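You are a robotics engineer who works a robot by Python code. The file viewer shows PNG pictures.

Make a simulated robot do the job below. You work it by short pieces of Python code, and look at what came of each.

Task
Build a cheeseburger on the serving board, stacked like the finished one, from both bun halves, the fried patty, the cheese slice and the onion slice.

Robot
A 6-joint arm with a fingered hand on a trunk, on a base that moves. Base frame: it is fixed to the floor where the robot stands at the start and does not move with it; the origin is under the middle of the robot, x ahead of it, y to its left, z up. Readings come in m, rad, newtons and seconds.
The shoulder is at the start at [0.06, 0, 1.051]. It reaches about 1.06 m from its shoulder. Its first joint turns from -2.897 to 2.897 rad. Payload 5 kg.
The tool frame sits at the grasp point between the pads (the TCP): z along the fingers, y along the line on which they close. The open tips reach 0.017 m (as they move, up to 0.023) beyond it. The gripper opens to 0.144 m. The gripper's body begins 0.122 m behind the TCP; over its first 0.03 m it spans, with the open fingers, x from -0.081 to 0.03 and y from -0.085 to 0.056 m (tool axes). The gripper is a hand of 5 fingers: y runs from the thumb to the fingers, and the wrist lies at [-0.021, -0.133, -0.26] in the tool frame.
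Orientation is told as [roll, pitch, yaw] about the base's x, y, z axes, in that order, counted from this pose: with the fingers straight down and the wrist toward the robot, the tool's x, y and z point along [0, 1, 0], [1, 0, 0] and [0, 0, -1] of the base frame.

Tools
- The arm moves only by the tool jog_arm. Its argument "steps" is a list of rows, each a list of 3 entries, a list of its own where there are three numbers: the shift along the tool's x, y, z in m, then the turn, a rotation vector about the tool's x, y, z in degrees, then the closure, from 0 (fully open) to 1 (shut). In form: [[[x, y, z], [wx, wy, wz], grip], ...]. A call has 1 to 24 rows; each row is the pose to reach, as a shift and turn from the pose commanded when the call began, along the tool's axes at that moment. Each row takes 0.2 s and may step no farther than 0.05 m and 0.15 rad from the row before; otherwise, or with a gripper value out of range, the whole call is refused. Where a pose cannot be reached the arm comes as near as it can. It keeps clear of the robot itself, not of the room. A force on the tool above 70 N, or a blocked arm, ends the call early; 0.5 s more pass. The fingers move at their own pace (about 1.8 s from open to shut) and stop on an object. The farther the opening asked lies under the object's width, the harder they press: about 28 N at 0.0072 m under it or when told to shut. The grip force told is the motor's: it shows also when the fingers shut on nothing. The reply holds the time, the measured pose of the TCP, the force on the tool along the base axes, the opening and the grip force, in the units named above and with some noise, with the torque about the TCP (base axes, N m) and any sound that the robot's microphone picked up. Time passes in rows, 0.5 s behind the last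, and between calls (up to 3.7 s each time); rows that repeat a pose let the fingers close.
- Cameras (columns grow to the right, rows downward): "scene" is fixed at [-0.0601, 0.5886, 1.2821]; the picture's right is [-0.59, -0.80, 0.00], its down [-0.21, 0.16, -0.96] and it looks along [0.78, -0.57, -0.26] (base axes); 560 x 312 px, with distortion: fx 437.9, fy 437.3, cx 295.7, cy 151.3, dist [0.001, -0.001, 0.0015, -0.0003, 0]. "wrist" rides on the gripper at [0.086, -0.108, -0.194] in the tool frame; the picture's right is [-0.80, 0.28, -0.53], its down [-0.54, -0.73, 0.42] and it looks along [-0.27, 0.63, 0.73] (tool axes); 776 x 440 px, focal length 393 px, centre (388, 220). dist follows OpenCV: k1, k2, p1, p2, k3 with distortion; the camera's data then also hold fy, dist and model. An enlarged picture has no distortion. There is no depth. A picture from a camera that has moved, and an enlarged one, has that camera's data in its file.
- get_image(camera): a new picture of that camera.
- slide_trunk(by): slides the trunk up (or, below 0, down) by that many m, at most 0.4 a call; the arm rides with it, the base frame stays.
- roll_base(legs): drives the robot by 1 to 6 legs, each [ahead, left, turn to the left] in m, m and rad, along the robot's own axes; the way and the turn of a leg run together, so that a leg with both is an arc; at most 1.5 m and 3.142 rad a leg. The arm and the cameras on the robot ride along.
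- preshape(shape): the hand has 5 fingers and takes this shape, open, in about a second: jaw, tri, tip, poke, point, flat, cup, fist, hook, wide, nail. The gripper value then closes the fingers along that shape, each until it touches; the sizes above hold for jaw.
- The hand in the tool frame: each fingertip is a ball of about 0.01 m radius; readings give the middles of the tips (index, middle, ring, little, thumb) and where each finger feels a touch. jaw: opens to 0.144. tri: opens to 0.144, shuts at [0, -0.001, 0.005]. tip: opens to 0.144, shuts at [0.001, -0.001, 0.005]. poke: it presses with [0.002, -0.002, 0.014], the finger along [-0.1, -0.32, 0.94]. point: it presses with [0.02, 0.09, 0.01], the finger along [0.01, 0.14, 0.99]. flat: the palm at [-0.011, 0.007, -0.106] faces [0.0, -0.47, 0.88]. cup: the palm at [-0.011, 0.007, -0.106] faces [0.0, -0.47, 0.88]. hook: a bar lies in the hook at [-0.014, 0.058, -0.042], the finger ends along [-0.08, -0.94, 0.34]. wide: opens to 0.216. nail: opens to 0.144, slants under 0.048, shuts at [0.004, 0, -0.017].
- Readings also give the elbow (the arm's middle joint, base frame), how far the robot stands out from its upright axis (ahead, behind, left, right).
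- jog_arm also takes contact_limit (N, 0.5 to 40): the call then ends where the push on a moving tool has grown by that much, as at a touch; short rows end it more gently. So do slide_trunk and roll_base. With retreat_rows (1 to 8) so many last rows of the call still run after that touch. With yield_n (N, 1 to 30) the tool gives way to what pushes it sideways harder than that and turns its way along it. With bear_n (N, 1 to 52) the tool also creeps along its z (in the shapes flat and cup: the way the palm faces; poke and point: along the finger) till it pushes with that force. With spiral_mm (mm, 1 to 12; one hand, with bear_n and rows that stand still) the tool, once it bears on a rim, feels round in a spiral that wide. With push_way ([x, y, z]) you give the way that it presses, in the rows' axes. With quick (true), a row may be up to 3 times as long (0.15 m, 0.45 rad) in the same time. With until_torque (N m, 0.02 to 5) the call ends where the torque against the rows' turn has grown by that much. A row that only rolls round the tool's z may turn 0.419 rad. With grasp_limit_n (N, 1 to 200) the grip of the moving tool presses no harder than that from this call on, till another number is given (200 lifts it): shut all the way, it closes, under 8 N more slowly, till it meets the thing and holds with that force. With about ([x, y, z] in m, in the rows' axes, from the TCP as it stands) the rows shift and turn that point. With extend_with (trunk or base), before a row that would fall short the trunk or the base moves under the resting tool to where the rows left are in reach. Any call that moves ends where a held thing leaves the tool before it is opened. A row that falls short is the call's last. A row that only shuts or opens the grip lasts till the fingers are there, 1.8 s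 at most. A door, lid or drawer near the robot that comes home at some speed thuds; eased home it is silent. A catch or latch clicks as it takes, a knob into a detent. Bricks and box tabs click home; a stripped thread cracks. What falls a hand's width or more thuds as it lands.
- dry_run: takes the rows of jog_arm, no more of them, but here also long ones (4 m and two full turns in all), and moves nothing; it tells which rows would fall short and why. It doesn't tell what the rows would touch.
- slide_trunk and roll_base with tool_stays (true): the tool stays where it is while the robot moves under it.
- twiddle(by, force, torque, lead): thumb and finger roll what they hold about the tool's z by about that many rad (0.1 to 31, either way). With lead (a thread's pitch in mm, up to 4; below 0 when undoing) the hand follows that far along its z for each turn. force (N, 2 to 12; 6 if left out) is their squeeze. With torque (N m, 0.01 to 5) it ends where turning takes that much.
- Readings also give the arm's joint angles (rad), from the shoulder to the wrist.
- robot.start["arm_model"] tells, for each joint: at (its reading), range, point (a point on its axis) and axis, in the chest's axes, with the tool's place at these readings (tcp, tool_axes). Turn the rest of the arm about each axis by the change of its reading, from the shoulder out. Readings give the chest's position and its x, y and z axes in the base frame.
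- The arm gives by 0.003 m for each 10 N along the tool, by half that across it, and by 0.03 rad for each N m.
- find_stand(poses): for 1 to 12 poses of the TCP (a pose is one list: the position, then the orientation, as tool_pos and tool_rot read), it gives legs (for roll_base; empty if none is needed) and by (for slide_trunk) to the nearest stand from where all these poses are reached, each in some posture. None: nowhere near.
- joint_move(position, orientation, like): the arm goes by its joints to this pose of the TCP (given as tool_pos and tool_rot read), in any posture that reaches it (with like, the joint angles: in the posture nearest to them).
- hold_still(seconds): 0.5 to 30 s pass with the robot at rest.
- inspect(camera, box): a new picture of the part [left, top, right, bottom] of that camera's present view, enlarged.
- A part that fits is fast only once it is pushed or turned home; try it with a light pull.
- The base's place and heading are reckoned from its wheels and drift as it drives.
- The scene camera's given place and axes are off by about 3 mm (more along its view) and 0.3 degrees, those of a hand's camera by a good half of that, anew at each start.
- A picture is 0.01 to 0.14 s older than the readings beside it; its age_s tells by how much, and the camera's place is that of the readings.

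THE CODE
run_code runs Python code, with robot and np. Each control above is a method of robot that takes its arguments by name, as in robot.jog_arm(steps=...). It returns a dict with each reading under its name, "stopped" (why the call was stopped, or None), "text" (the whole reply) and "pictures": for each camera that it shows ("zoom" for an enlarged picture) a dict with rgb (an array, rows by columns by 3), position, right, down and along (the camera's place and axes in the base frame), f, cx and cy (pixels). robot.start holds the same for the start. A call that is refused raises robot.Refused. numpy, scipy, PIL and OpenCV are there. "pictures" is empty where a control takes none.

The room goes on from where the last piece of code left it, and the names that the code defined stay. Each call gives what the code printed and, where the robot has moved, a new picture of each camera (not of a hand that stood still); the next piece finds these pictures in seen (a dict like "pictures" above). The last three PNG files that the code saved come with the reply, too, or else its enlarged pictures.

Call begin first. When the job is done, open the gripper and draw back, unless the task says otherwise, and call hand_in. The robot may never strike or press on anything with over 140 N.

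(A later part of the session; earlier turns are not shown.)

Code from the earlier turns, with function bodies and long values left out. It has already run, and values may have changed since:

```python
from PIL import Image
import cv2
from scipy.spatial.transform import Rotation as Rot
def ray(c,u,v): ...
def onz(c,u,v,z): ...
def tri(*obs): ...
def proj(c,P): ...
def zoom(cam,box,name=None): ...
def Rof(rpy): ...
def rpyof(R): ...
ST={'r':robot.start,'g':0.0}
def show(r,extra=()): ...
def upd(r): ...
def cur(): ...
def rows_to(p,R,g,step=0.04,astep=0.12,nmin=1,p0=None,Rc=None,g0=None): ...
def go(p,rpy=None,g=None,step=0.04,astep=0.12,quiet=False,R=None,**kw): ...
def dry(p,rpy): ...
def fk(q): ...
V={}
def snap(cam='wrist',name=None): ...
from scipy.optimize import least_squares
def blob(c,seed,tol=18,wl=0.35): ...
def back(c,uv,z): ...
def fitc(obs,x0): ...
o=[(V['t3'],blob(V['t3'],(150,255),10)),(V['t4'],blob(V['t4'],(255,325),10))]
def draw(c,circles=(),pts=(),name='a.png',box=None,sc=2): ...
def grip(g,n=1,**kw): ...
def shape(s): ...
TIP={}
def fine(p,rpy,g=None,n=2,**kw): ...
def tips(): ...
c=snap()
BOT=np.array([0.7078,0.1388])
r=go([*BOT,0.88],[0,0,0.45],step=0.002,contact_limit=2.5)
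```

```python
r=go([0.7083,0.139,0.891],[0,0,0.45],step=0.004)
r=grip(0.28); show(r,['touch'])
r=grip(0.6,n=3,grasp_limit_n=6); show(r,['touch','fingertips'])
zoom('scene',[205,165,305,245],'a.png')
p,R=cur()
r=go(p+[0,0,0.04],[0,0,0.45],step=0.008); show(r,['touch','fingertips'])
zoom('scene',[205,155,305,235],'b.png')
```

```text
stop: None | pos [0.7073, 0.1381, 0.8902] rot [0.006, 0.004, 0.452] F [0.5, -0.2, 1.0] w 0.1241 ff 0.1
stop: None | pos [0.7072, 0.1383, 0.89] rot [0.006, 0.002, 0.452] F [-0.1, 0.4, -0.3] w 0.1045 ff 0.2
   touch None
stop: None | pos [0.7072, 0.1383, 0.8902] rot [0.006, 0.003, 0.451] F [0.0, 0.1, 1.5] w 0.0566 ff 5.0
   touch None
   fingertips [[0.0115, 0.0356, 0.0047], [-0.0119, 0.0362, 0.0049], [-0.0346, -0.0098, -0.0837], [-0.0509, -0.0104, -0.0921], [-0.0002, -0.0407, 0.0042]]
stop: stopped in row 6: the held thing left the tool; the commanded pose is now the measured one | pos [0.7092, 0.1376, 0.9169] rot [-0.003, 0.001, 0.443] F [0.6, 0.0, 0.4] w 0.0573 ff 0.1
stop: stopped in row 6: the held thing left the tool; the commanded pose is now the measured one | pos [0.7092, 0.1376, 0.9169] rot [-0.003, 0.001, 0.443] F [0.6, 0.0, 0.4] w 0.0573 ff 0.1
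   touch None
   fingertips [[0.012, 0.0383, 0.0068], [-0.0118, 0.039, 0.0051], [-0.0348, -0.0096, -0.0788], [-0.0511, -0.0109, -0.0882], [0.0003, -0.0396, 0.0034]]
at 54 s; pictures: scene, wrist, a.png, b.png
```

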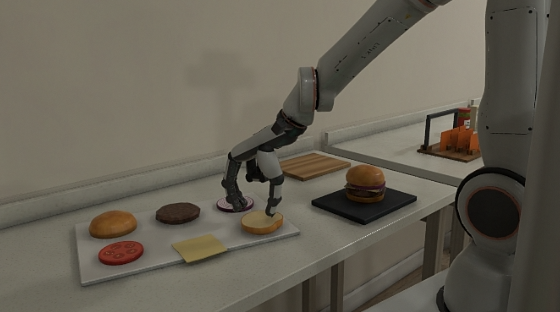

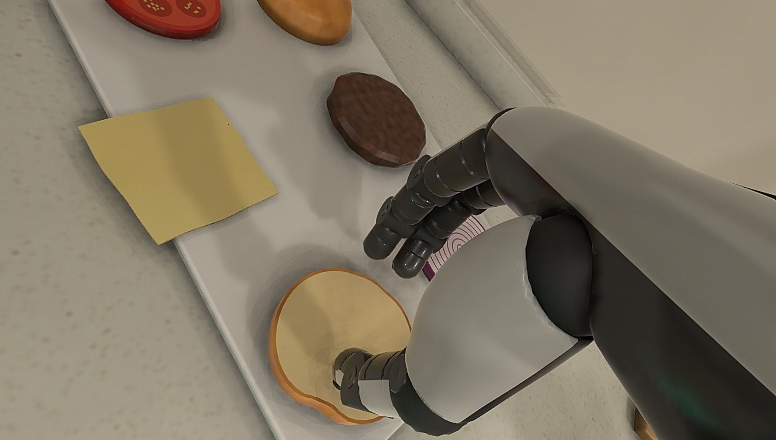

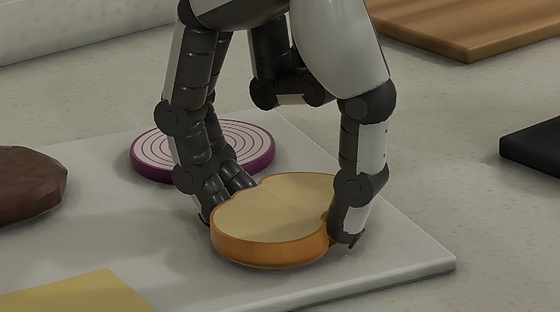

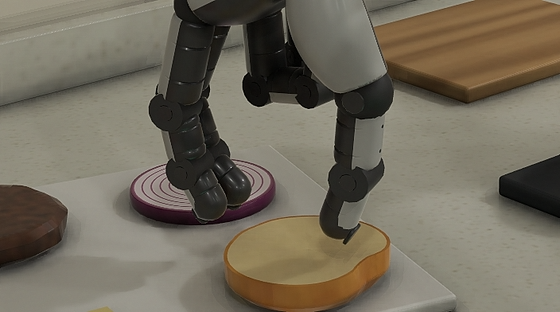

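```python
r=go([0.709,0.138,0.96],[0,0,0.45],step=0.02)
r=go([0.72,0.10,1.0],[0,0,0.2],g=0.15)
zoom('scene',[215,190,305,245],'a.png')
r=upd(robot.hold_still(seconds=10))
V['t6']=snap()
zoom('scene',[215,190,305,245],'b.png')
zoom('wrist',[130,260,380,440],'c.png')
```

```text
stop: None | pos [0.7087, 0.1373, 0.9581] rot [-0.005, -0.001, 0.454] F [1.1, -0.3, -0.5] w 0.0584 ff 0.0
stop: None | pos [0.7216, 0.1014, 1.0007] rot [0.012, -0.004, 0.193] F [0.5, -0.2, -0.4] w 0.1216 ff 0.1
at 66 s; pictures: scene, wrist, a.png, b.png, c.png
```

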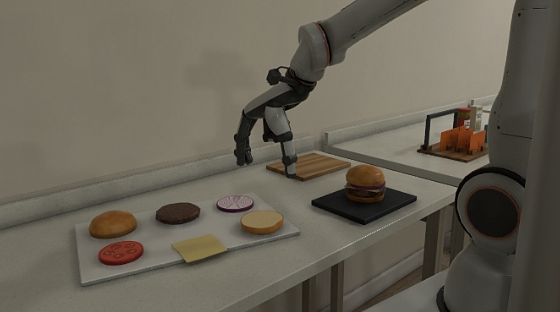

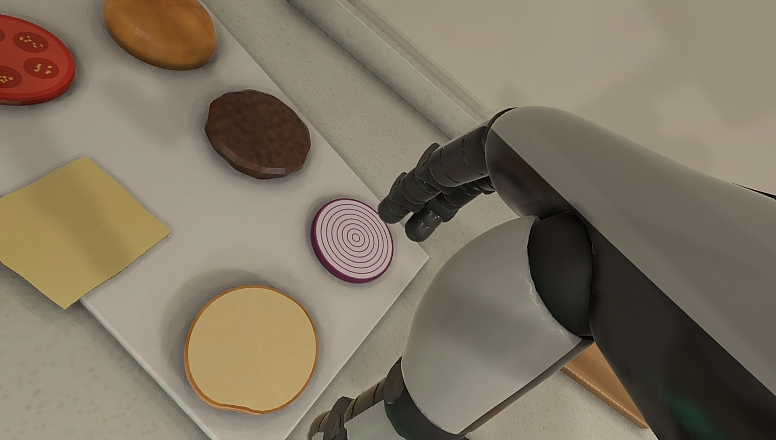

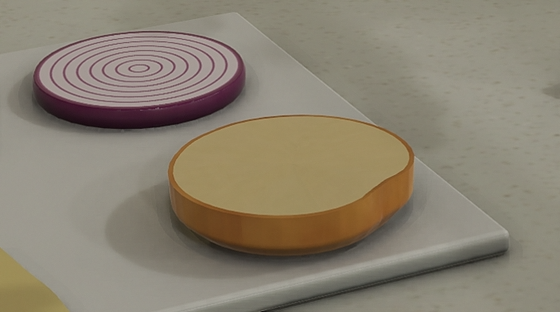

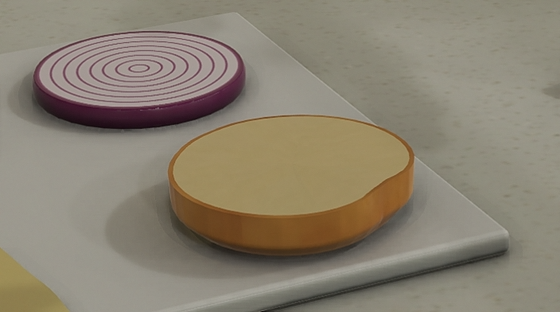

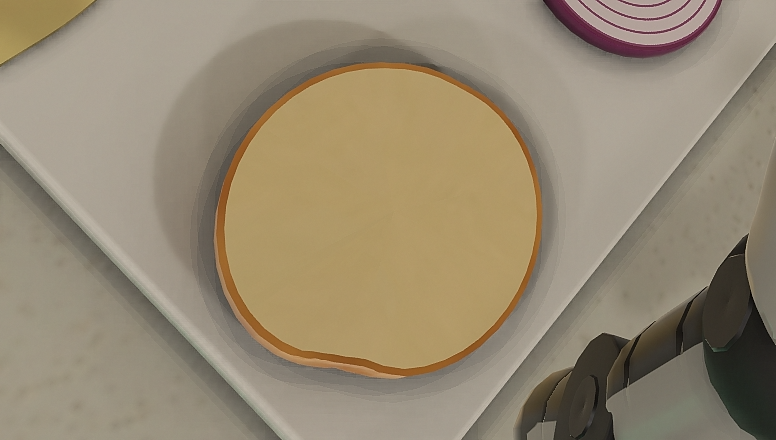

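```python
def topview(c,cx,cy,z,half=0.08,n=640,name='a.png',marks=(),circles=()):
    # x up, y left
    s=2*half/n
    X=cx+half-(np.arange(n)+.5)*s; Y=cy+half-(np.arange(n)+.5)*s
    P=np.stack([X[:,None]+0*Y[None,:],Y[None,:]+0*X[:,None],np.full((n,n),z)],-1).reshape(-1,3)
    uv=proj(c,P).reshape(n,n,2).astype(np.float32)
    im=cv2.remap(c['rgb'],uv[...,0],uv[...,1],cv2.INTER_CUBIC).copy()
    f=lambda x,y:(int(round((cy+half-y)/s)),int(round((cx+half-x)/s)))
    for x in np.arange(np.ceil((cx-half)/.02)*.02,cx+half,.02):
        v=f(x,cy)[1]; cv2.line(im,(0,v),(8,v),(0,255,255),1); cv2.putText(im,'%.2f'%x,(10,v+4),0,.4,(0,255,255),1)
    for y in np.arange(np.ceil((cy-half)/.02)*.02,cy+half,.02):
        u=f(cx,y)[0]; cv2.line(im,(u,n-8),(u,n),(0,255,255),1); cv2.putText(im,'%.2f'%y,(u-15,n-12),0,.4,(0,255,255),1)
    for m in marks: cv2.drawMarker(im,f(m[0],m[1]),(0,255,0),cv2.MARKER_CROSS,10,1)
    for x,y,rr in circles: cv2.circle(im,f(x,y),int(rr/s),(0,255,0),1)
    if name: Image.fromarray(im).save(name)
    return im
def fit2(c,uv,z):
    P=back(c,uv,z)[:,:2]
    s=least_squares(lambda x:np.linalg.norm(P-x[:2],axis=1)-x[2],[*P.mean(0),0.045],loss='cauchy',f_scale=0.0007)
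    return s.x,P
x,P=fit2(V['t6'],blob(V['t6'],(250,350),10),0.893); print(x)
a=np.arctan2(*(P-x[:2]).T[::-1]); rr=np.linalg.norm(P-x[:2],axis=1)
print([(int(d),round(float(rr[np.abs(np.degrees(a)-d)<5].mean()),4)) for d in range(-175,180,10)])
topview(V['t6'],x[0],x[1],0.893,circles=[(x[0],x[1],0.0478)])
```

```text
[0.6937 0.1329 0.0451]
[(-175, 0.0426), (-165, 0.0407), (-155, 0.0399), (-145, 0.0412), (-135, 0.043), (-125, 0.0441), (-115, 0.0447), (-105, 0.045), (-95, 0.0452), (-85, 0.0455), (-75, 0.0454), (-65, 0.0455), (-55, 0.0458), (-45, 0.0457), (-35, 0.0454), (-25, 0.0452), (-15, 0.045), (-5, 0.0446), (5, 0.044), (15, 0.0438), (25, 0.0441), (35, 0.0442), (45, 0.0443), (55, 0.0447), (65, 0.045), (75, 0.0452), (85, 0.0455), (95, 0.0456), (105, 0.0454), (115, 0.0454), (125, 0.0453), (135, 0.0455), (145, 0.0453), (155, 0.0451), (165, 0.0447), (175, 0.0439)]
at 66 s; pictures: a.png
```

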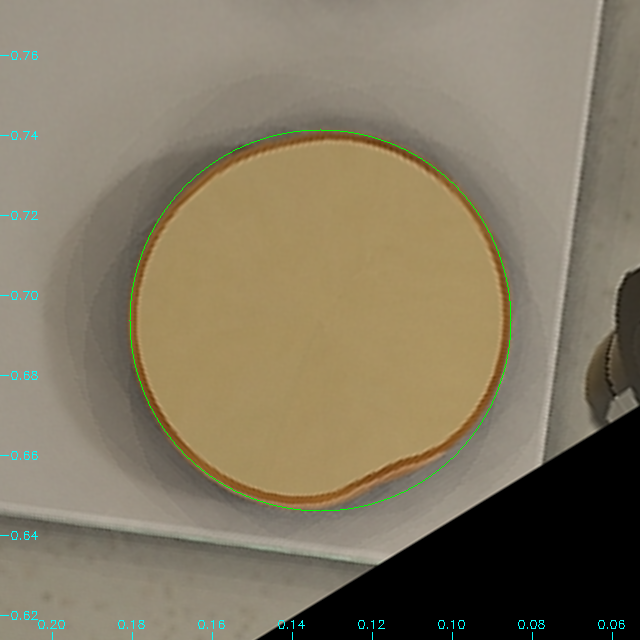

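```python
def gw(w): return 1-w/0.144
def settle(p,rpy,n=3,**kw): return fine(p,rpy,n=n,**kw)
BOT=np.array([0.6935,0.1329]); Y=-0.15
r=fine([*BOT,0.925],[0,0,Y],g=gw(0.116),n=3)
c=snap(); x,P=fit2(c,blob(c,proj(c,[*BOT,0.893]),10),0.893); print(x)
r=go([*BOT,0.8885],[0,0,Y],step=0.005,contact_limit=3); print(tips()[[0,1,4]], r['joint angles'],r.get('touch'))
zoom('scene',[215,175,305,245],'a.png')
```

```text
stop: None | pos [0.6933, 0.1336, 0.925] rot [-0.002, 0.001, -0.154] F [-0.4, 0.2, 0.1] w 0.1144 ff 0.2
[0.6932 0.1356 0.0434]
stop: None | pos [0.6911, 0.1336, 0.8881] rot [0.001, 0.002, -0.139] F [-0.7, -1.5, 0.7] w 0.1142 ff 0.1
[[0.7602 0.1368 0.8822]
 [0.757  0.112  0.8814]
 [0.6233 0.1428 0.8838]] [-0.372, -0.023, 0.0, 2.36, -1.051, 0.431, 1.222] [None, [-0.0177, 0.0699, 0.0175], None, None, None]
at 69 s; pictures: scene, wrist, a.png
```

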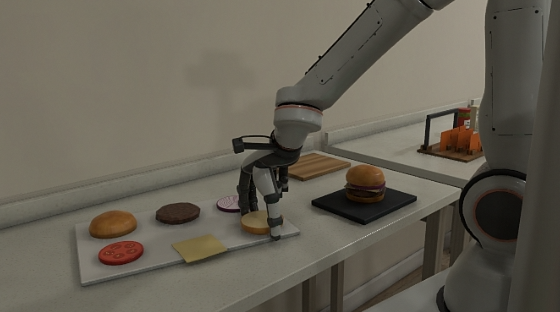

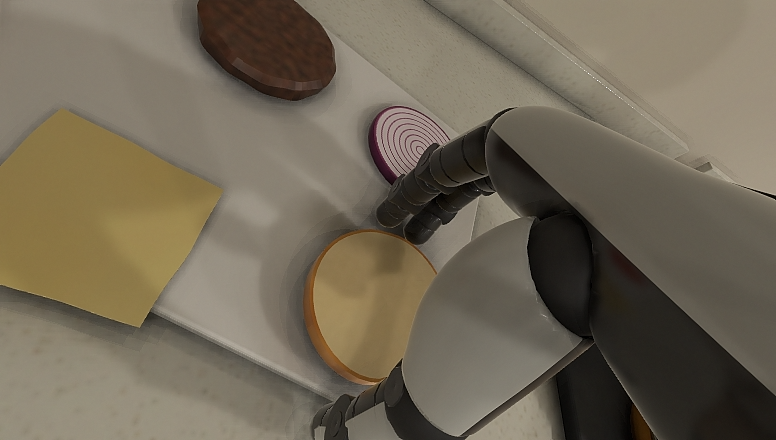

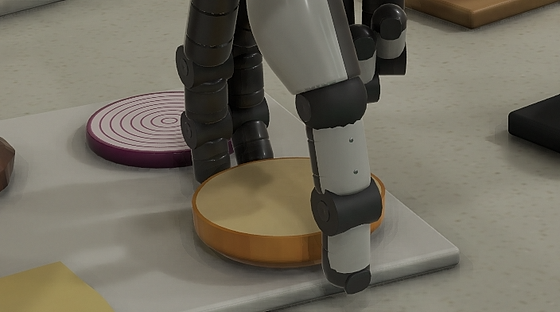

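```python
r=go([0.6935,0.1335,0.8893],[0,0,-0.145])
for w in [0.100,0.095,0.091,0.087,0.083]:
    r=grip(gw(w),grasp_limit_n=3); print(w,r['gripper_width'],r['finger_force'],r['contact_force'],r.get('touch'),np.array(r['fingertips'])[[0,1,4],1])
zoom('scene',[215,175,305,245],'a.png')
zoom('wrist',[280,190,480,420],'b.png')
```

```text
stop: None | pos [0.6932, 0.1335, 0.8896] rot [-0.002, 0.005, -0.147] F [0.2, -0.3, -0.2] w 0.1145 ff 0.0
0.1 0.0995 0.0 [-0.4, -0.2, -0.4] None [ 0.0599  0.0611 -0.061 ]
0.095 0.0947 0.0 [0.1, -0.1, 0.1] None [ 0.0579  0.0587 -0.0569]
0.091 0.0872 1.3 [-0.1, -0.8, 0.5] None [ 0.0537  0.0556 -0.0531]
0.087 0.0878 0.0 [-0.3, 0.0, -0.7] None [ 0.0537  0.0542 -0.0554]
0.083 0.0828 2.4 [0.1, -0.1, -0.2] None [ 0.0516  0.0526 -0.0507]
at 74 s; pictures: scene, wrist, a.png, b.png
```

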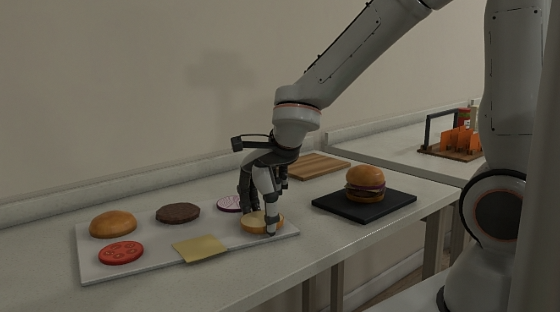

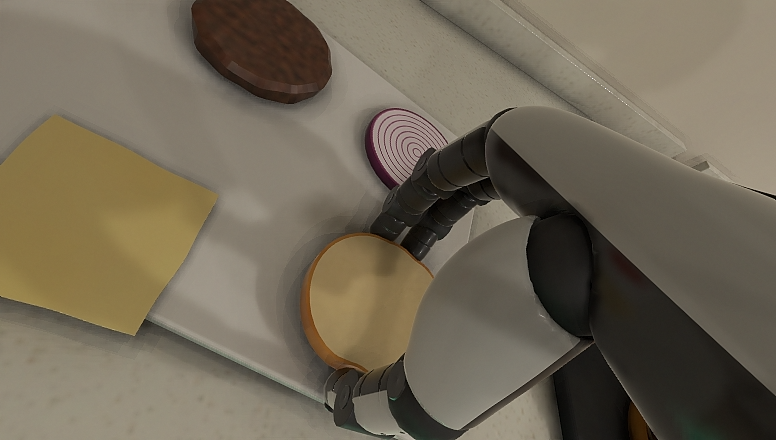

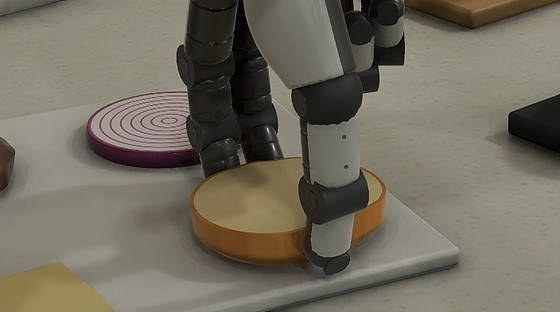

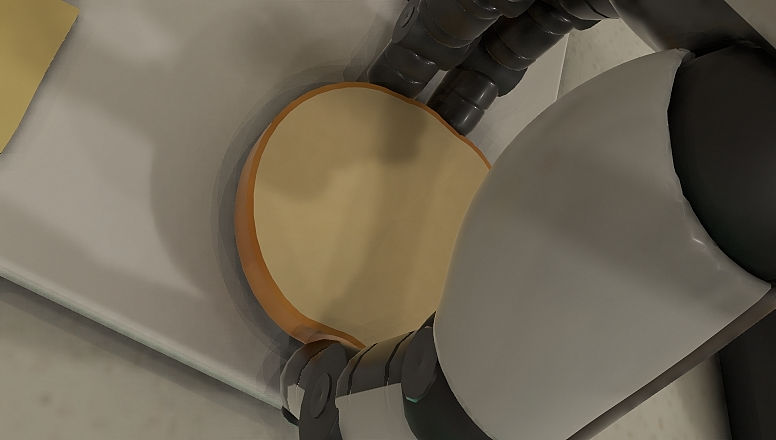

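```python
p,R=cur()
r=go(p+[0,0,0.015],[0,0,-0.147],step=0.003); show(r,['touch'])
r=upd(robot.hold_still(seconds=1.5)); show(r)
zoom('scene',[215,170,305,240],'a.png')
zoom('wrist',[280,190,480,420],'b.png')
```

```text
stop: None | pos [0.6938, 0.1328, 0.9039] rot [0.0, -0.005, -0.151] F [-0.9, 0.4, 0.4] w 0.0797 ff 0.0
stop: None | pos [0.6938, 0.1328, 0.9039] rot [0.0, -0.005, -0.151] F [-0.9, 0.4, 0.4] w 0.0797 ff 0.0
   touch None
stop: None | pos [0.6938, 0.1328, 0.9037] rot [0.0, -0.003, -0.151] F [0.7, 0.3, -0.4] w 0.0822 ff 0.0
at 78 s; pictures: scene, wrist, a.png, b.png
```

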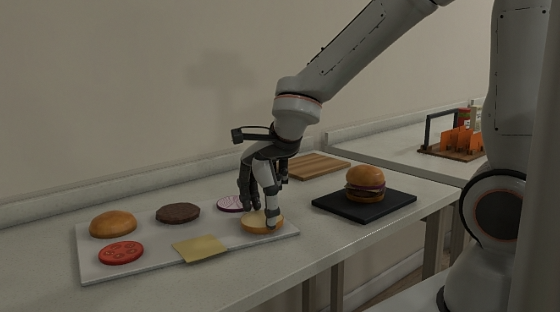

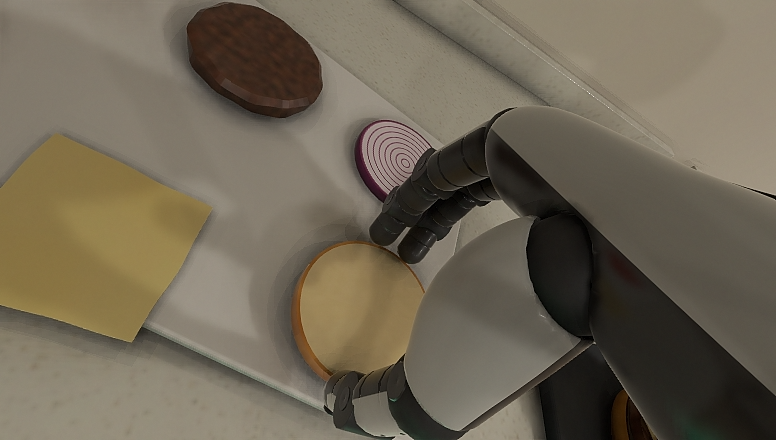

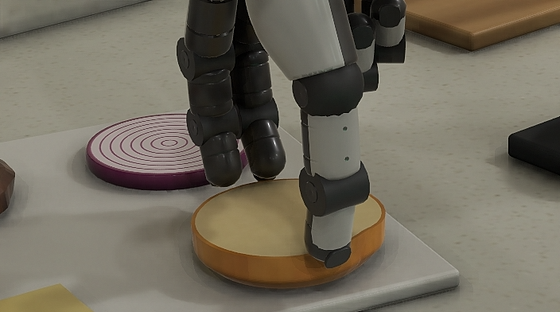

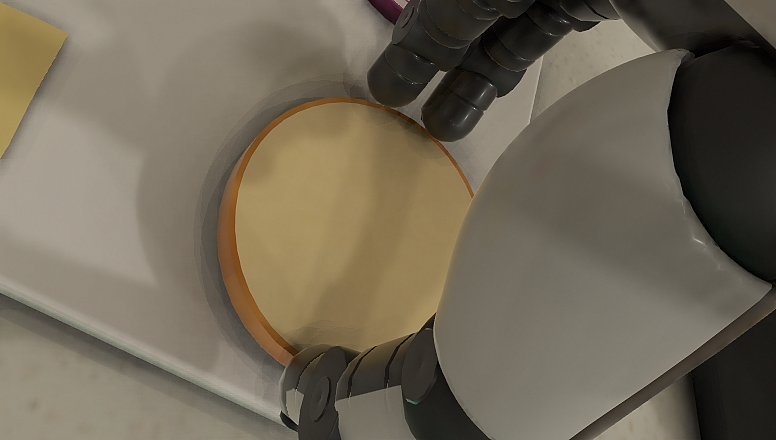

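```python
r=grip(gw(0.116))
r=go([0.695,0.125,0.95],[0,0,-0.147],step=0.02)
r=upd(robot.hold_still(seconds=2))
c=snap(); V['t7']=c
x,P=fit2(c,blob(c,proj(c,[*BOT,0.893]),10),0.893); print(x)
topview(c,x[0],x[1],0.893,circles=[(x[0],x[1],0.0478)])
zoom('scene',[230,195,295,240],'b.png')
```

```text
stop: None | pos [0.6948, 0.125, 0.9508] rot [0.0, -0.005, -0.151] F [0.0, -0.3, 0.3] w 0.1169 ff 0.0
[0.6948 0.1329 0.0449]
at 82 s; pictures: scene, wrist, a.png, b.png
```

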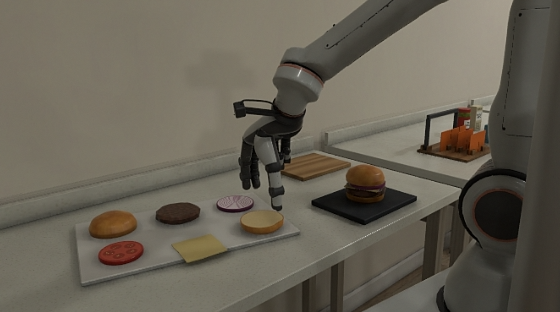

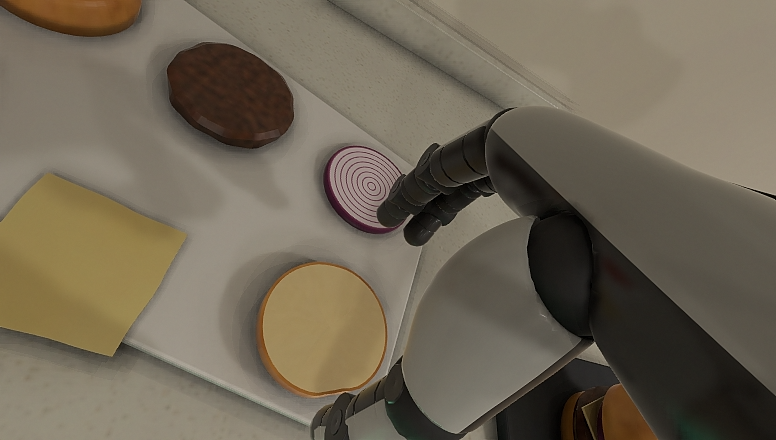

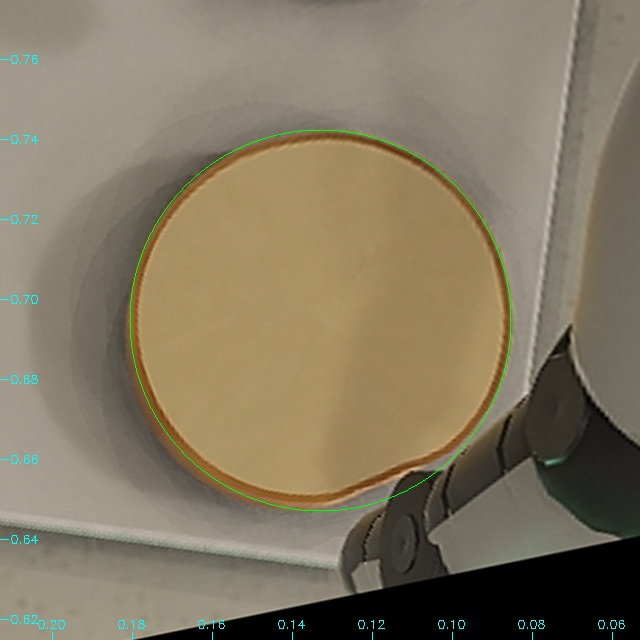

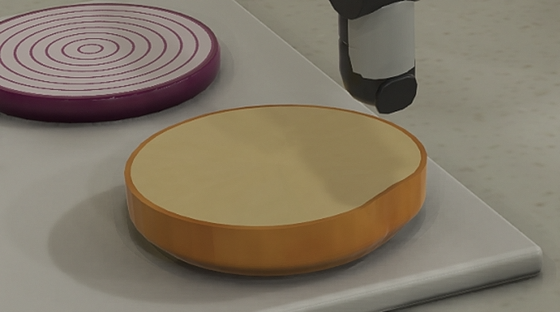

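```python
BOT=np.array([0.6945,0.1329])
r=fine([*BOT,0.91],[0,0,Y],n=2)
r=go([*BOT,0.8892],[0,0,Y],step=0.004,contact_limit=3); print(r.get('touch'))
r=grip(gw(0.100))
r=grip(gw(0.070),grasp_limit_n=2); print(r['text'])
for i in range(4):
    r=upd(robot.hold_still(seconds=0.5)); print(r['time_s'],r['gripper_width'],r['finger_force'],r['contact_force'],r.get('touch'),np.array(r['fingertips'])[[0,1,4]].ravel())
zoom('scene',[225,180,300,240],'a.png')
zoom('wrist',[280,190,480,420],'b.png')
```

```text
stop: None | pos [0.6956, 0.1337, 0.91] rot [0.008, 0.002, -0.151] F [0.5, 0.0, 0.6] w 0.1169 ff 0.1
stop: None | pos [0.694, 0.1316, 0.8889] rot [-0.007, 0.004, -0.149] F [1.1, -0.1, 0.8] w 0.1169 ff 0.0
None
time_s: 87.0
tool_pos: [0.694, 0.1316, 0.8892]
tool_rot: [-0.007, 0.003, -0.149]
contact_force: [0.6, 0.0, 0.6]
mean force: [0.28, -0.12, 0.2]
torque: [0.0, 0.02, -0.02]
gripper_width: 0.0733
finger_force: 2.1
shape: tri
fingertips: [[0.0131, 0.0459, 0.0058], [-0.0116, 0.0459, 0.0063], [-0.0347, -0.0105, -0.0789], [-0.0522, -0.0128, -0.0879], [-0.0004, -0.0486, 0.0053]]
joint angles: [-0.374, -0.017, 0.0, 2.351, -1.058, 0.445, 1.227]
elbow: [0.2556, 0.0111, 1.4058]
joints allow a turn about the tool's z of: [3.316, -0.175]
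trunk travel left (down, up): [-0.46, 0.13]
robot x, y, heading: [0.1687, -0.0003, 0.002]
stands out: [0.619, 0.319, 0.319, 0.319]
chest position: [0.1685, 0.0008, 1.05]
chest axes: [[1.0, 0.0014, -0.0005], [-0.0014, 1.0, -0.0007], [0.0005, 0.0007, 1.0]]
87.5 0.0699 1.0 [0.1, -0.3, 1.2] None [ 0.0131  0.0439  0.0057 -0.0122  0.0439  0.0055  0.0007 -0.0477  0.0048]
88.0 0.068 0.9 [0.8, 0.1, 0.3] None [ 0.0129  0.0433  0.0061 -0.0123  0.0433  0.0049  0.     -0.0469  0.0064]
88.5 0.0675 0.5 [-0.8, 0.0, 0.6] None [ 0.0129  0.0433  0.0061 -0.0123  0.0433  0.0049  0.     -0.0469  0.0064]
89.0 0.0673 0.6 [0.0, -0.1, 0.5] None [ 0.0129  0.0433  0.0061 -0.0123  0.0433  0.0049  0.     -0.0469  0.0064]
at 89 s; pictures: scene, wrist, a.png, b.png
```

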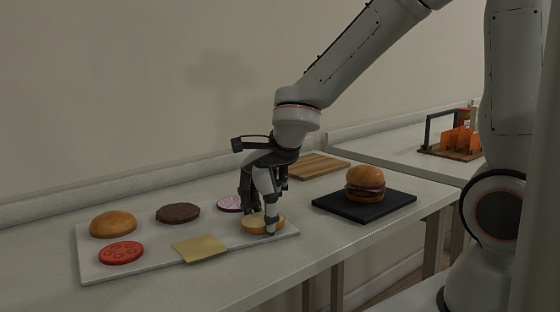

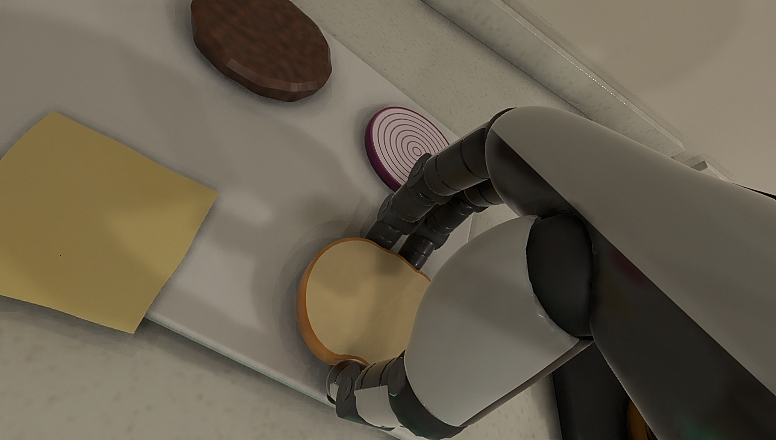

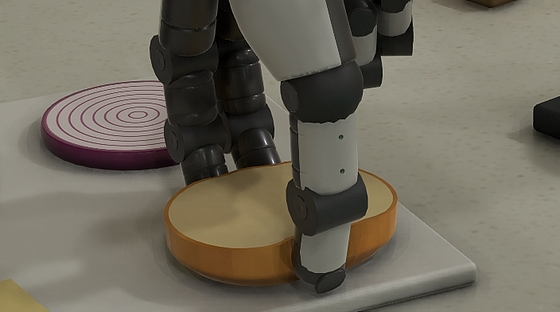

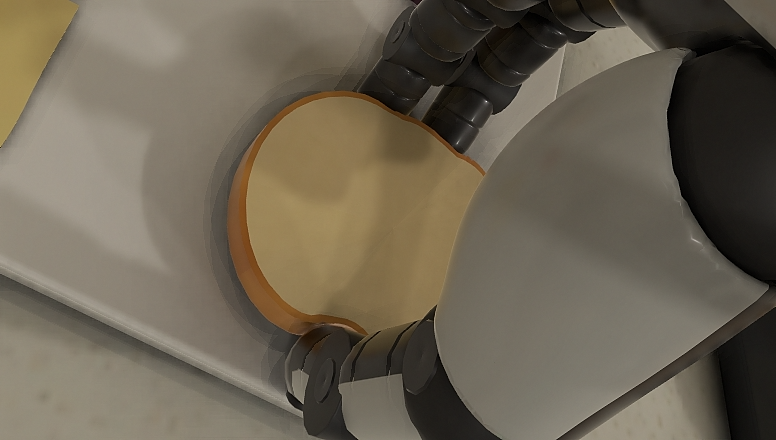

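```python
p,R=cur()
r=go(p+[0,0,0.008],[0,0,-0.149],step=0.003); show(r,['touch','fingertips'])
zoom('scene',[225,180,300,240],'a.png')
zoom('wrist',[280,190,480,420],'b.png')
```

```text
stop: None | pos [0.694, 0.1324, 0.8956] rot [0.0, -0.001, -0.15] F [-0.1, -0.5, 0.2] w 0.0672 ff 0.5
stop: None | pos [0.694, 0.1324, 0.8956] rot [0.0, -0.001, -0.15] F [-0.1, -0.5, 0.2] w 0.0672 ff 0.5
   touch None
   fingertips [[0.0127, 0.0427, 0.006], [-0.0123, 0.0433, 0.0049], [-0.0357, -0.0109, -0.0796], [-0.0507, -0.0105, -0.0893], [0.0, -0.0469, 0.0064]]
at 90 s; pictures: scene, wrist, a.png, b.png
```

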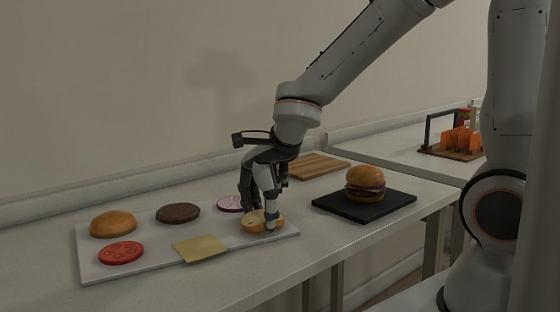

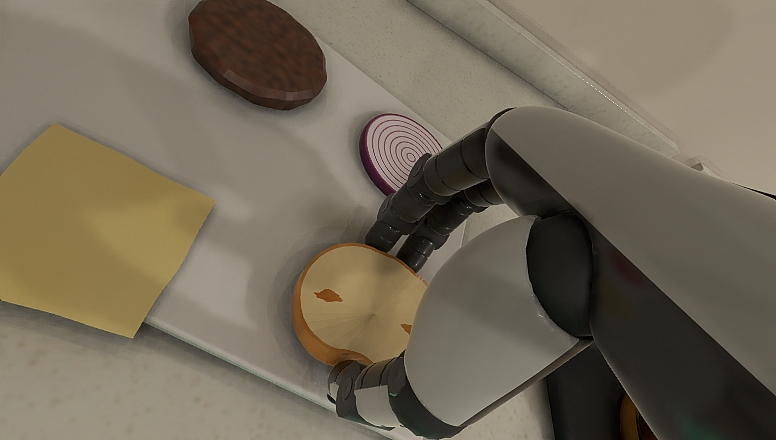

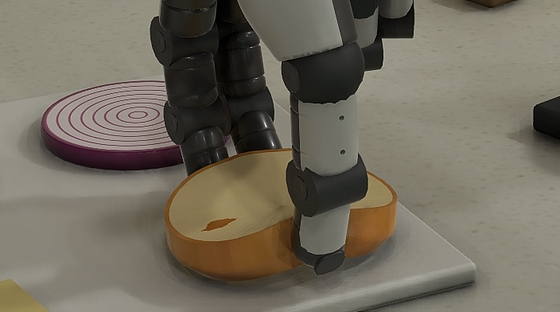

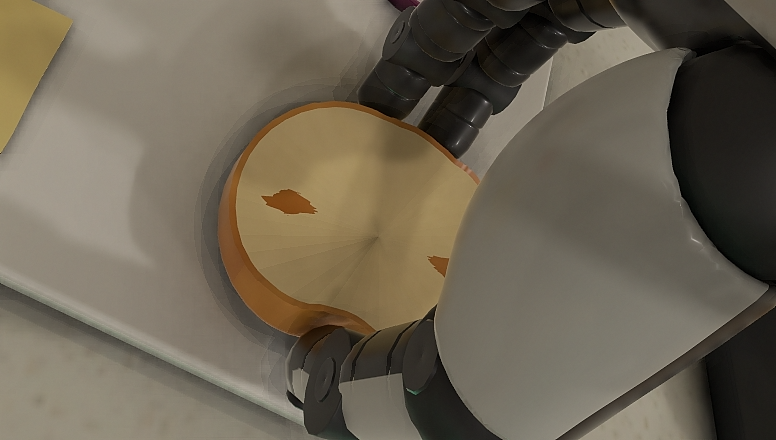

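```python
p,R=cur()
r=go(p+[0,0,0.008],[0,0,-0.149],step=0.003); show(r,['touch','fingertips'])
zoom('scene',[225,180,300,240],'a.png')
zoom('wrist',[280,190,480,420],'b.png')
```

```text
stop: None | pos [0.6938, 0.1318, 0.9046] rot [0.002, -0.001, -0.15] F [-1.0, 0.0, 0.2] w 0.0654 ff 0.5
stop: None | pos [0.6938, 0.1318, 0.9046] rot [0.002, -0.001, -0.15] F [-1.0, 0.0, 0.2] w 0.0654 ff 0.5
   touch None
   fingertips [[0.0127, 0.0427, 0.006], [-0.0128, 0.0417, 0.005], [-0.0357, -0.0109, -0.0796], [-0.0507, -0.0105, -0.0893], [-0.0004, -0.0461, 0.0047]]
at 91 s; pictures: scene, wrist, a.png, b.png
```

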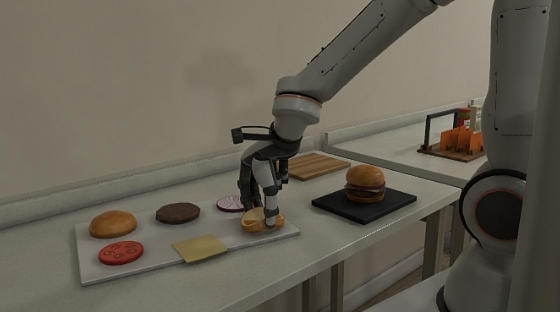

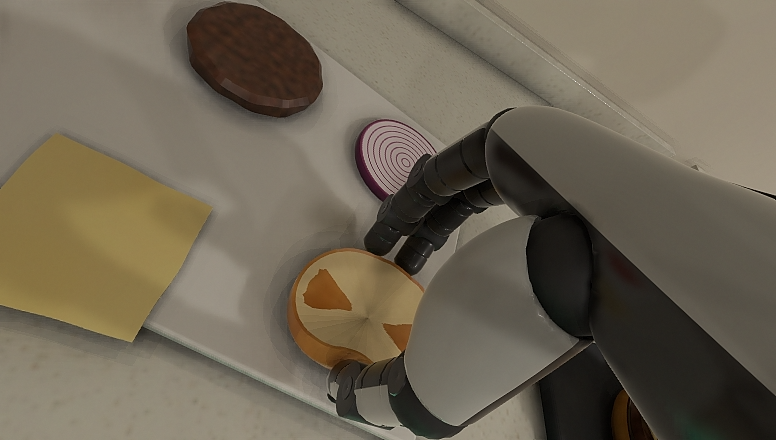

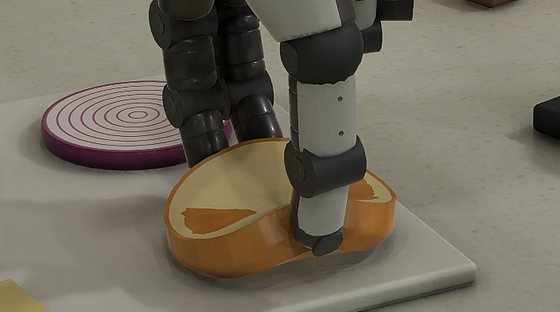

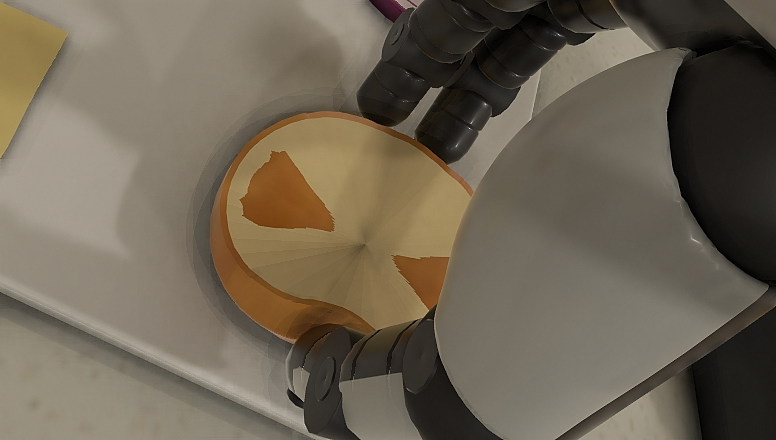

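```python
r=upd(robot.hold_still(seconds=1.5)); print(r['mean force'] if 'mean force' in r else r['contact_force'],r['gripper_width'],r['finger_force'])
p,R=cur()
r=go(p+[0,0,0.008],[0,0,-0.149],step=0.003); show(r,['touch','fingertips'])
zoom('scene',[225,180,300,240],'a.png')
zoom('wrist',[280,190,480,420],'b.png')
```

```text
[0.21, 0.12, -0.15] 0.0653 0.5
stop: stopped in row 3: the held thing left the tool; the commanded pose is now the measured one | pos [0.6955, 0.1313, 0.9136] rot [0.002, -0.001, -0.15] F [-0.2, -0.2, -0.1] w 0.0685 ff 0.0
stop: stopped in row 3: the held thing left the tool; the commanded pose is now the measured one | pos [0.6955, 0.1313, 0.9136] rot [0.002, -0.001, -0.15] F [-0.2, -0.2, -0.1] w 0.0685 ff 0.0
   touch None
   fingertips [[0.0135, 0.045, 0.0054], [-0.0121, 0.0455, 0.0042], [-0.0348, -0.0104, -0.0779], [-0.051, -0.011, -0.0879], [-0.0004, -0.0461, 0.0047]]
at 94 s; pictures: scene, wrist, a.png, b.png
```

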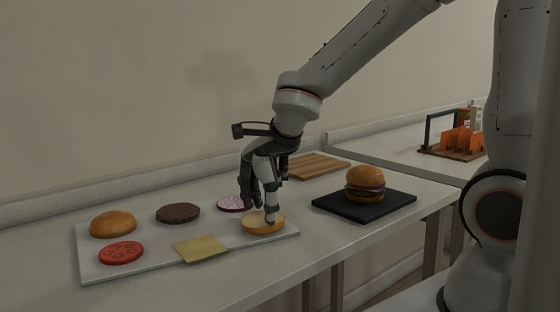

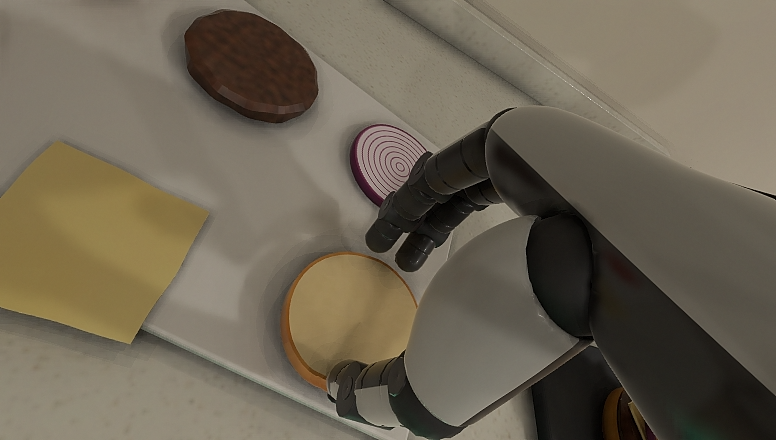

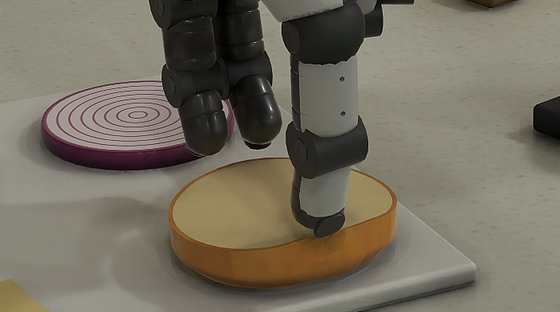

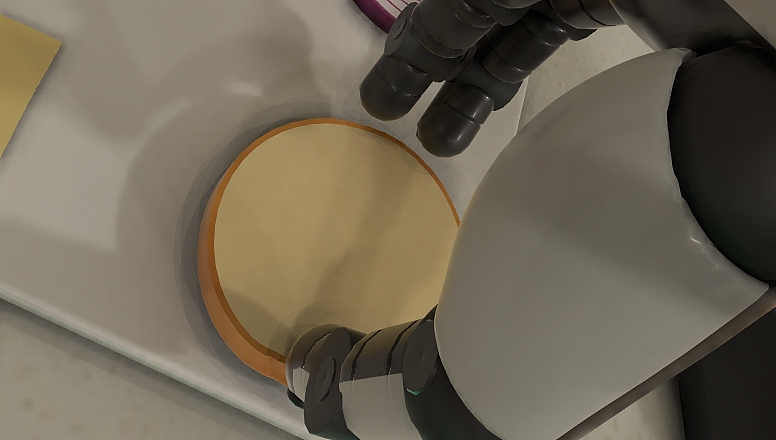

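```python
r=go([0.695,0.131,0.93],[0,0,-0.147],step=0.02)
r=grip(gw(0.125))
r=go([0.70,0.105,0.96],[0,0,-0.147],step=0.02)
r=upd(robot.hold_still(seconds=4)); print(r['mean force'] if 'mean force' in r else r['contact_force'])
c=snap(); V['t8']=c
x,P=fit2(c,blob(c,proj(c,[0.69,0.133,0.893]),10),0.893); print(x)
a=np.arctan2(*(P-x[:2]).T[::-1]); rr=np.linalg.norm(P-x[:2],axis=1)
print([(int(d),round(float(rr[np.abs(np.degrees(a)-d)<5].mean()),4)) for d in range(-175,180,10)])
topview(c,x[0],x[1],0.893,circles=[(x[0],x[1],0.0478)])
zoom('scene',[230,195,295,240],'b.png')
```

```text
stop: None | pos [0.694, 0.1315, 0.9296] rot [0.002, -0.001, -0.15] F [-0.4, 0.3, 0.9] w 0.0686 ff 0.1
stop: None | pos [0.6983, 0.1041, 0.959] rot [-0.004, 0.002, -0.139] F [-0.5, -0.1, -0.9] w 0.1276 ff 0.2
[0.03, -0.03, -0.1]
[0.6879 0.1338 0.0449]
[(-175, 0.0418), (-165, 0.041), (-155, 0.0411), (-145, 0.0427), (-135, 0.0441), (-125, 0.0449), (-115, 0.0452), (-105, 0.0452), (-95, 0.0451), (-85, 0.0451), (-75, 0.0448), (-65, 0.0452), (-55, 0.0452), (-45, 0.0452), (-35, 0.0451), (-25, 0.0449), (-15, 0.0447), (-5, 0.0445), (5, 0.0441), (15, 0.0442), (25, 0.0443), (35, 0.0444), (45, 0.0446), (55, 0.0448), (65, 0.0451), (75, 0.0452), (85, 0.0452), (95, 0.0452), (105, 0.0452), (115, 0.0452), (125, 0.0452), (135, 0.0449), (145, 0.0445), (155, 0.0431), (165, 0.0419), (175, 0.0417)]
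at 101 s; pictures: scene, wrist, a.png, b.png
```

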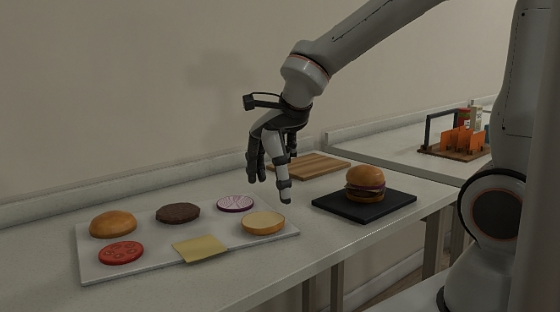

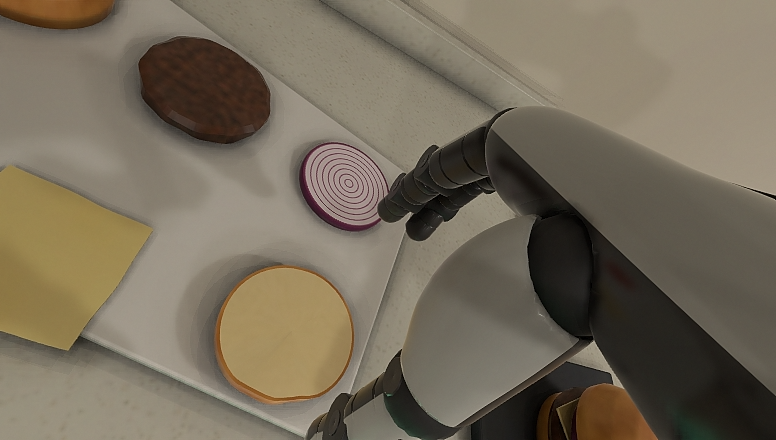

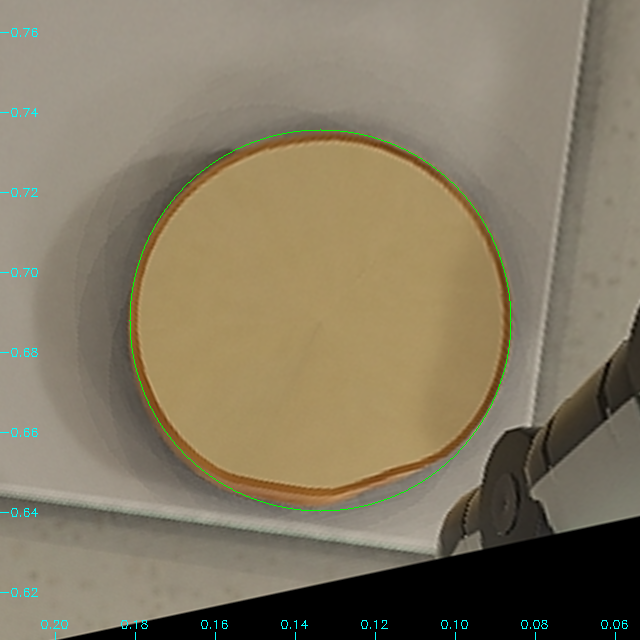

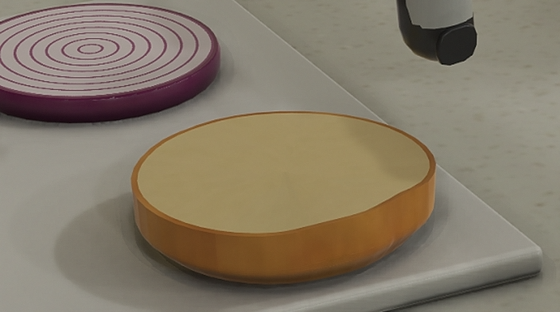

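```python
BOT=np.array([0.6879,0.1338])
def mf(t=2):
    r=upd(robot.hold_still(seconds=t)); return np.array(r['mean force'] if 'mean force' in r else r['contact_force'])
r=fine([*BOT,0.92],[0,0,0.0],g=gw(0.03),n=2)
print(mf(3))
for z in [0.911,0.909,0.907,0.905]:
    r=go([*BOT,z],[0,0,0.0],step=0.003,quiet=True,contact_limit=3)
    f=mf(3); r=ST['r']; print(r['tool_pos'],f,r.get('touch'),tips()[[0,1,4],2])
    if f[2]>2: break
zoom('scene',[225,180,300,240],'a.png')
r=go([*BOT,0.925],[0,0,0.0],step=0.01)
zoom('scene',[225,180,300,240],'b.png')
```

```text
stop: None | pos [0.6863, 0.1349, 0.9217] rot [0.006, 0.004, 0.001] F [0.4, -0.5, 0.0] w 0.0403 ff 1.5
[ 0.24 -0.12  0.17]
[0.6863, 0.1325, 0.9096] [-0.04  0.03  0.02] None [0.9028 0.9042 0.9053]
[0.6893, 0.1339, 0.9103] [ 0.01  0.14 -0.04] None [0.9035 0.9049 0.906 ]
[0.6885, 0.1337, 0.9067] [-0.23  0.02 -0.19] None [0.8999 0.9013 0.9024]
[0.6876, 0.1335, 0.905] [-0.02 -0.04  0.3 ] None [0.8981 0.8994 0.9009]
stop: None | pos [0.6873, 0.1335, 0.9263] rot [0.001, 0.002, 0.006] F [0.5, -0.4, 0.6] w 0.0298 ff 0.1
at 122 s; pictures: scene, wrist, a.png, b.png
```

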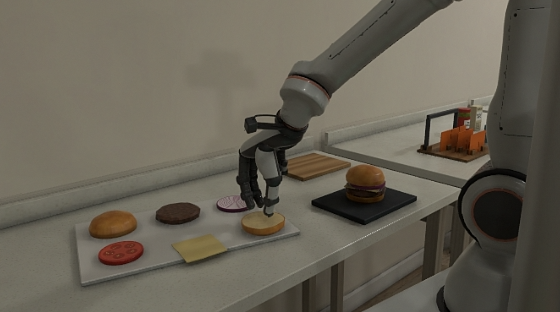

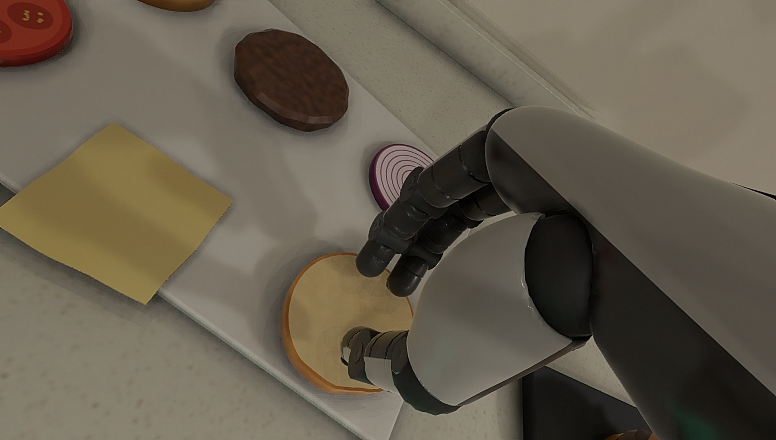

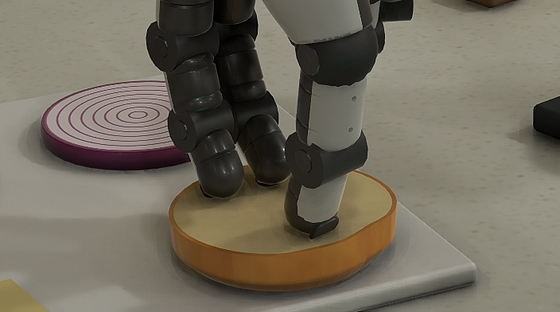

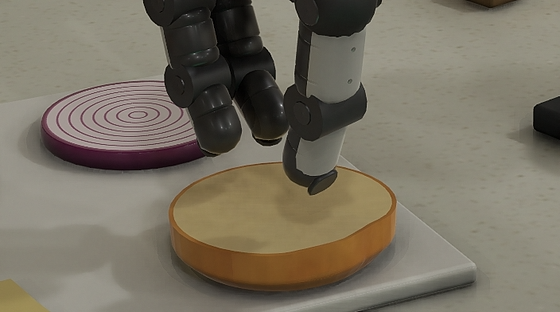

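```python
for z in [0.905,0.903,0.901]:
    r=go([*BOT,z],[0,0,0.0],step=0.003,quiet=True,contact_limit=2.5)
    f=mf(2); r=ST['r']; print(r['tool_pos'],f,r.get('touch'),tips()[[0,1,4],2],r['finger_force'])
    if f[2]>1.5: break
zoom('scene',[235,190,295,238],'a.png')
zoom('wrist',[280,230,440,410],'c.png')
r=go([*BOT,0.925],[0,0,0.0],step=0.01); print(mf(2))
zoom('scene',[235,190,295,238],'b.png')
```

```text
[0.687, 0.1355, 0.9035] [0.14 0.14 0.6 ] None [0.8966 0.8979 0.8994] 0.0
[0.6888, 0.1325, 0.9024] [-0.01  0.42  0.6 ] None [0.8957 0.897  0.8981] 0.0
[0.6885, 0.1337, 0.901] [ 0.06 -0.14  0.97] None [0.8943 0.8956 0.8975] 0.0
stop: None | pos [0.6877, 0.1331, 0.9245] rot [0.004, 0.004, -0.006] F [0.6, 1.4, -0.1] w 0.0303 ff 0.1
[-0.06 -0.03  0.03]
at 135 s; pictures: scene, wrist, a.png, c.png, b.png
```

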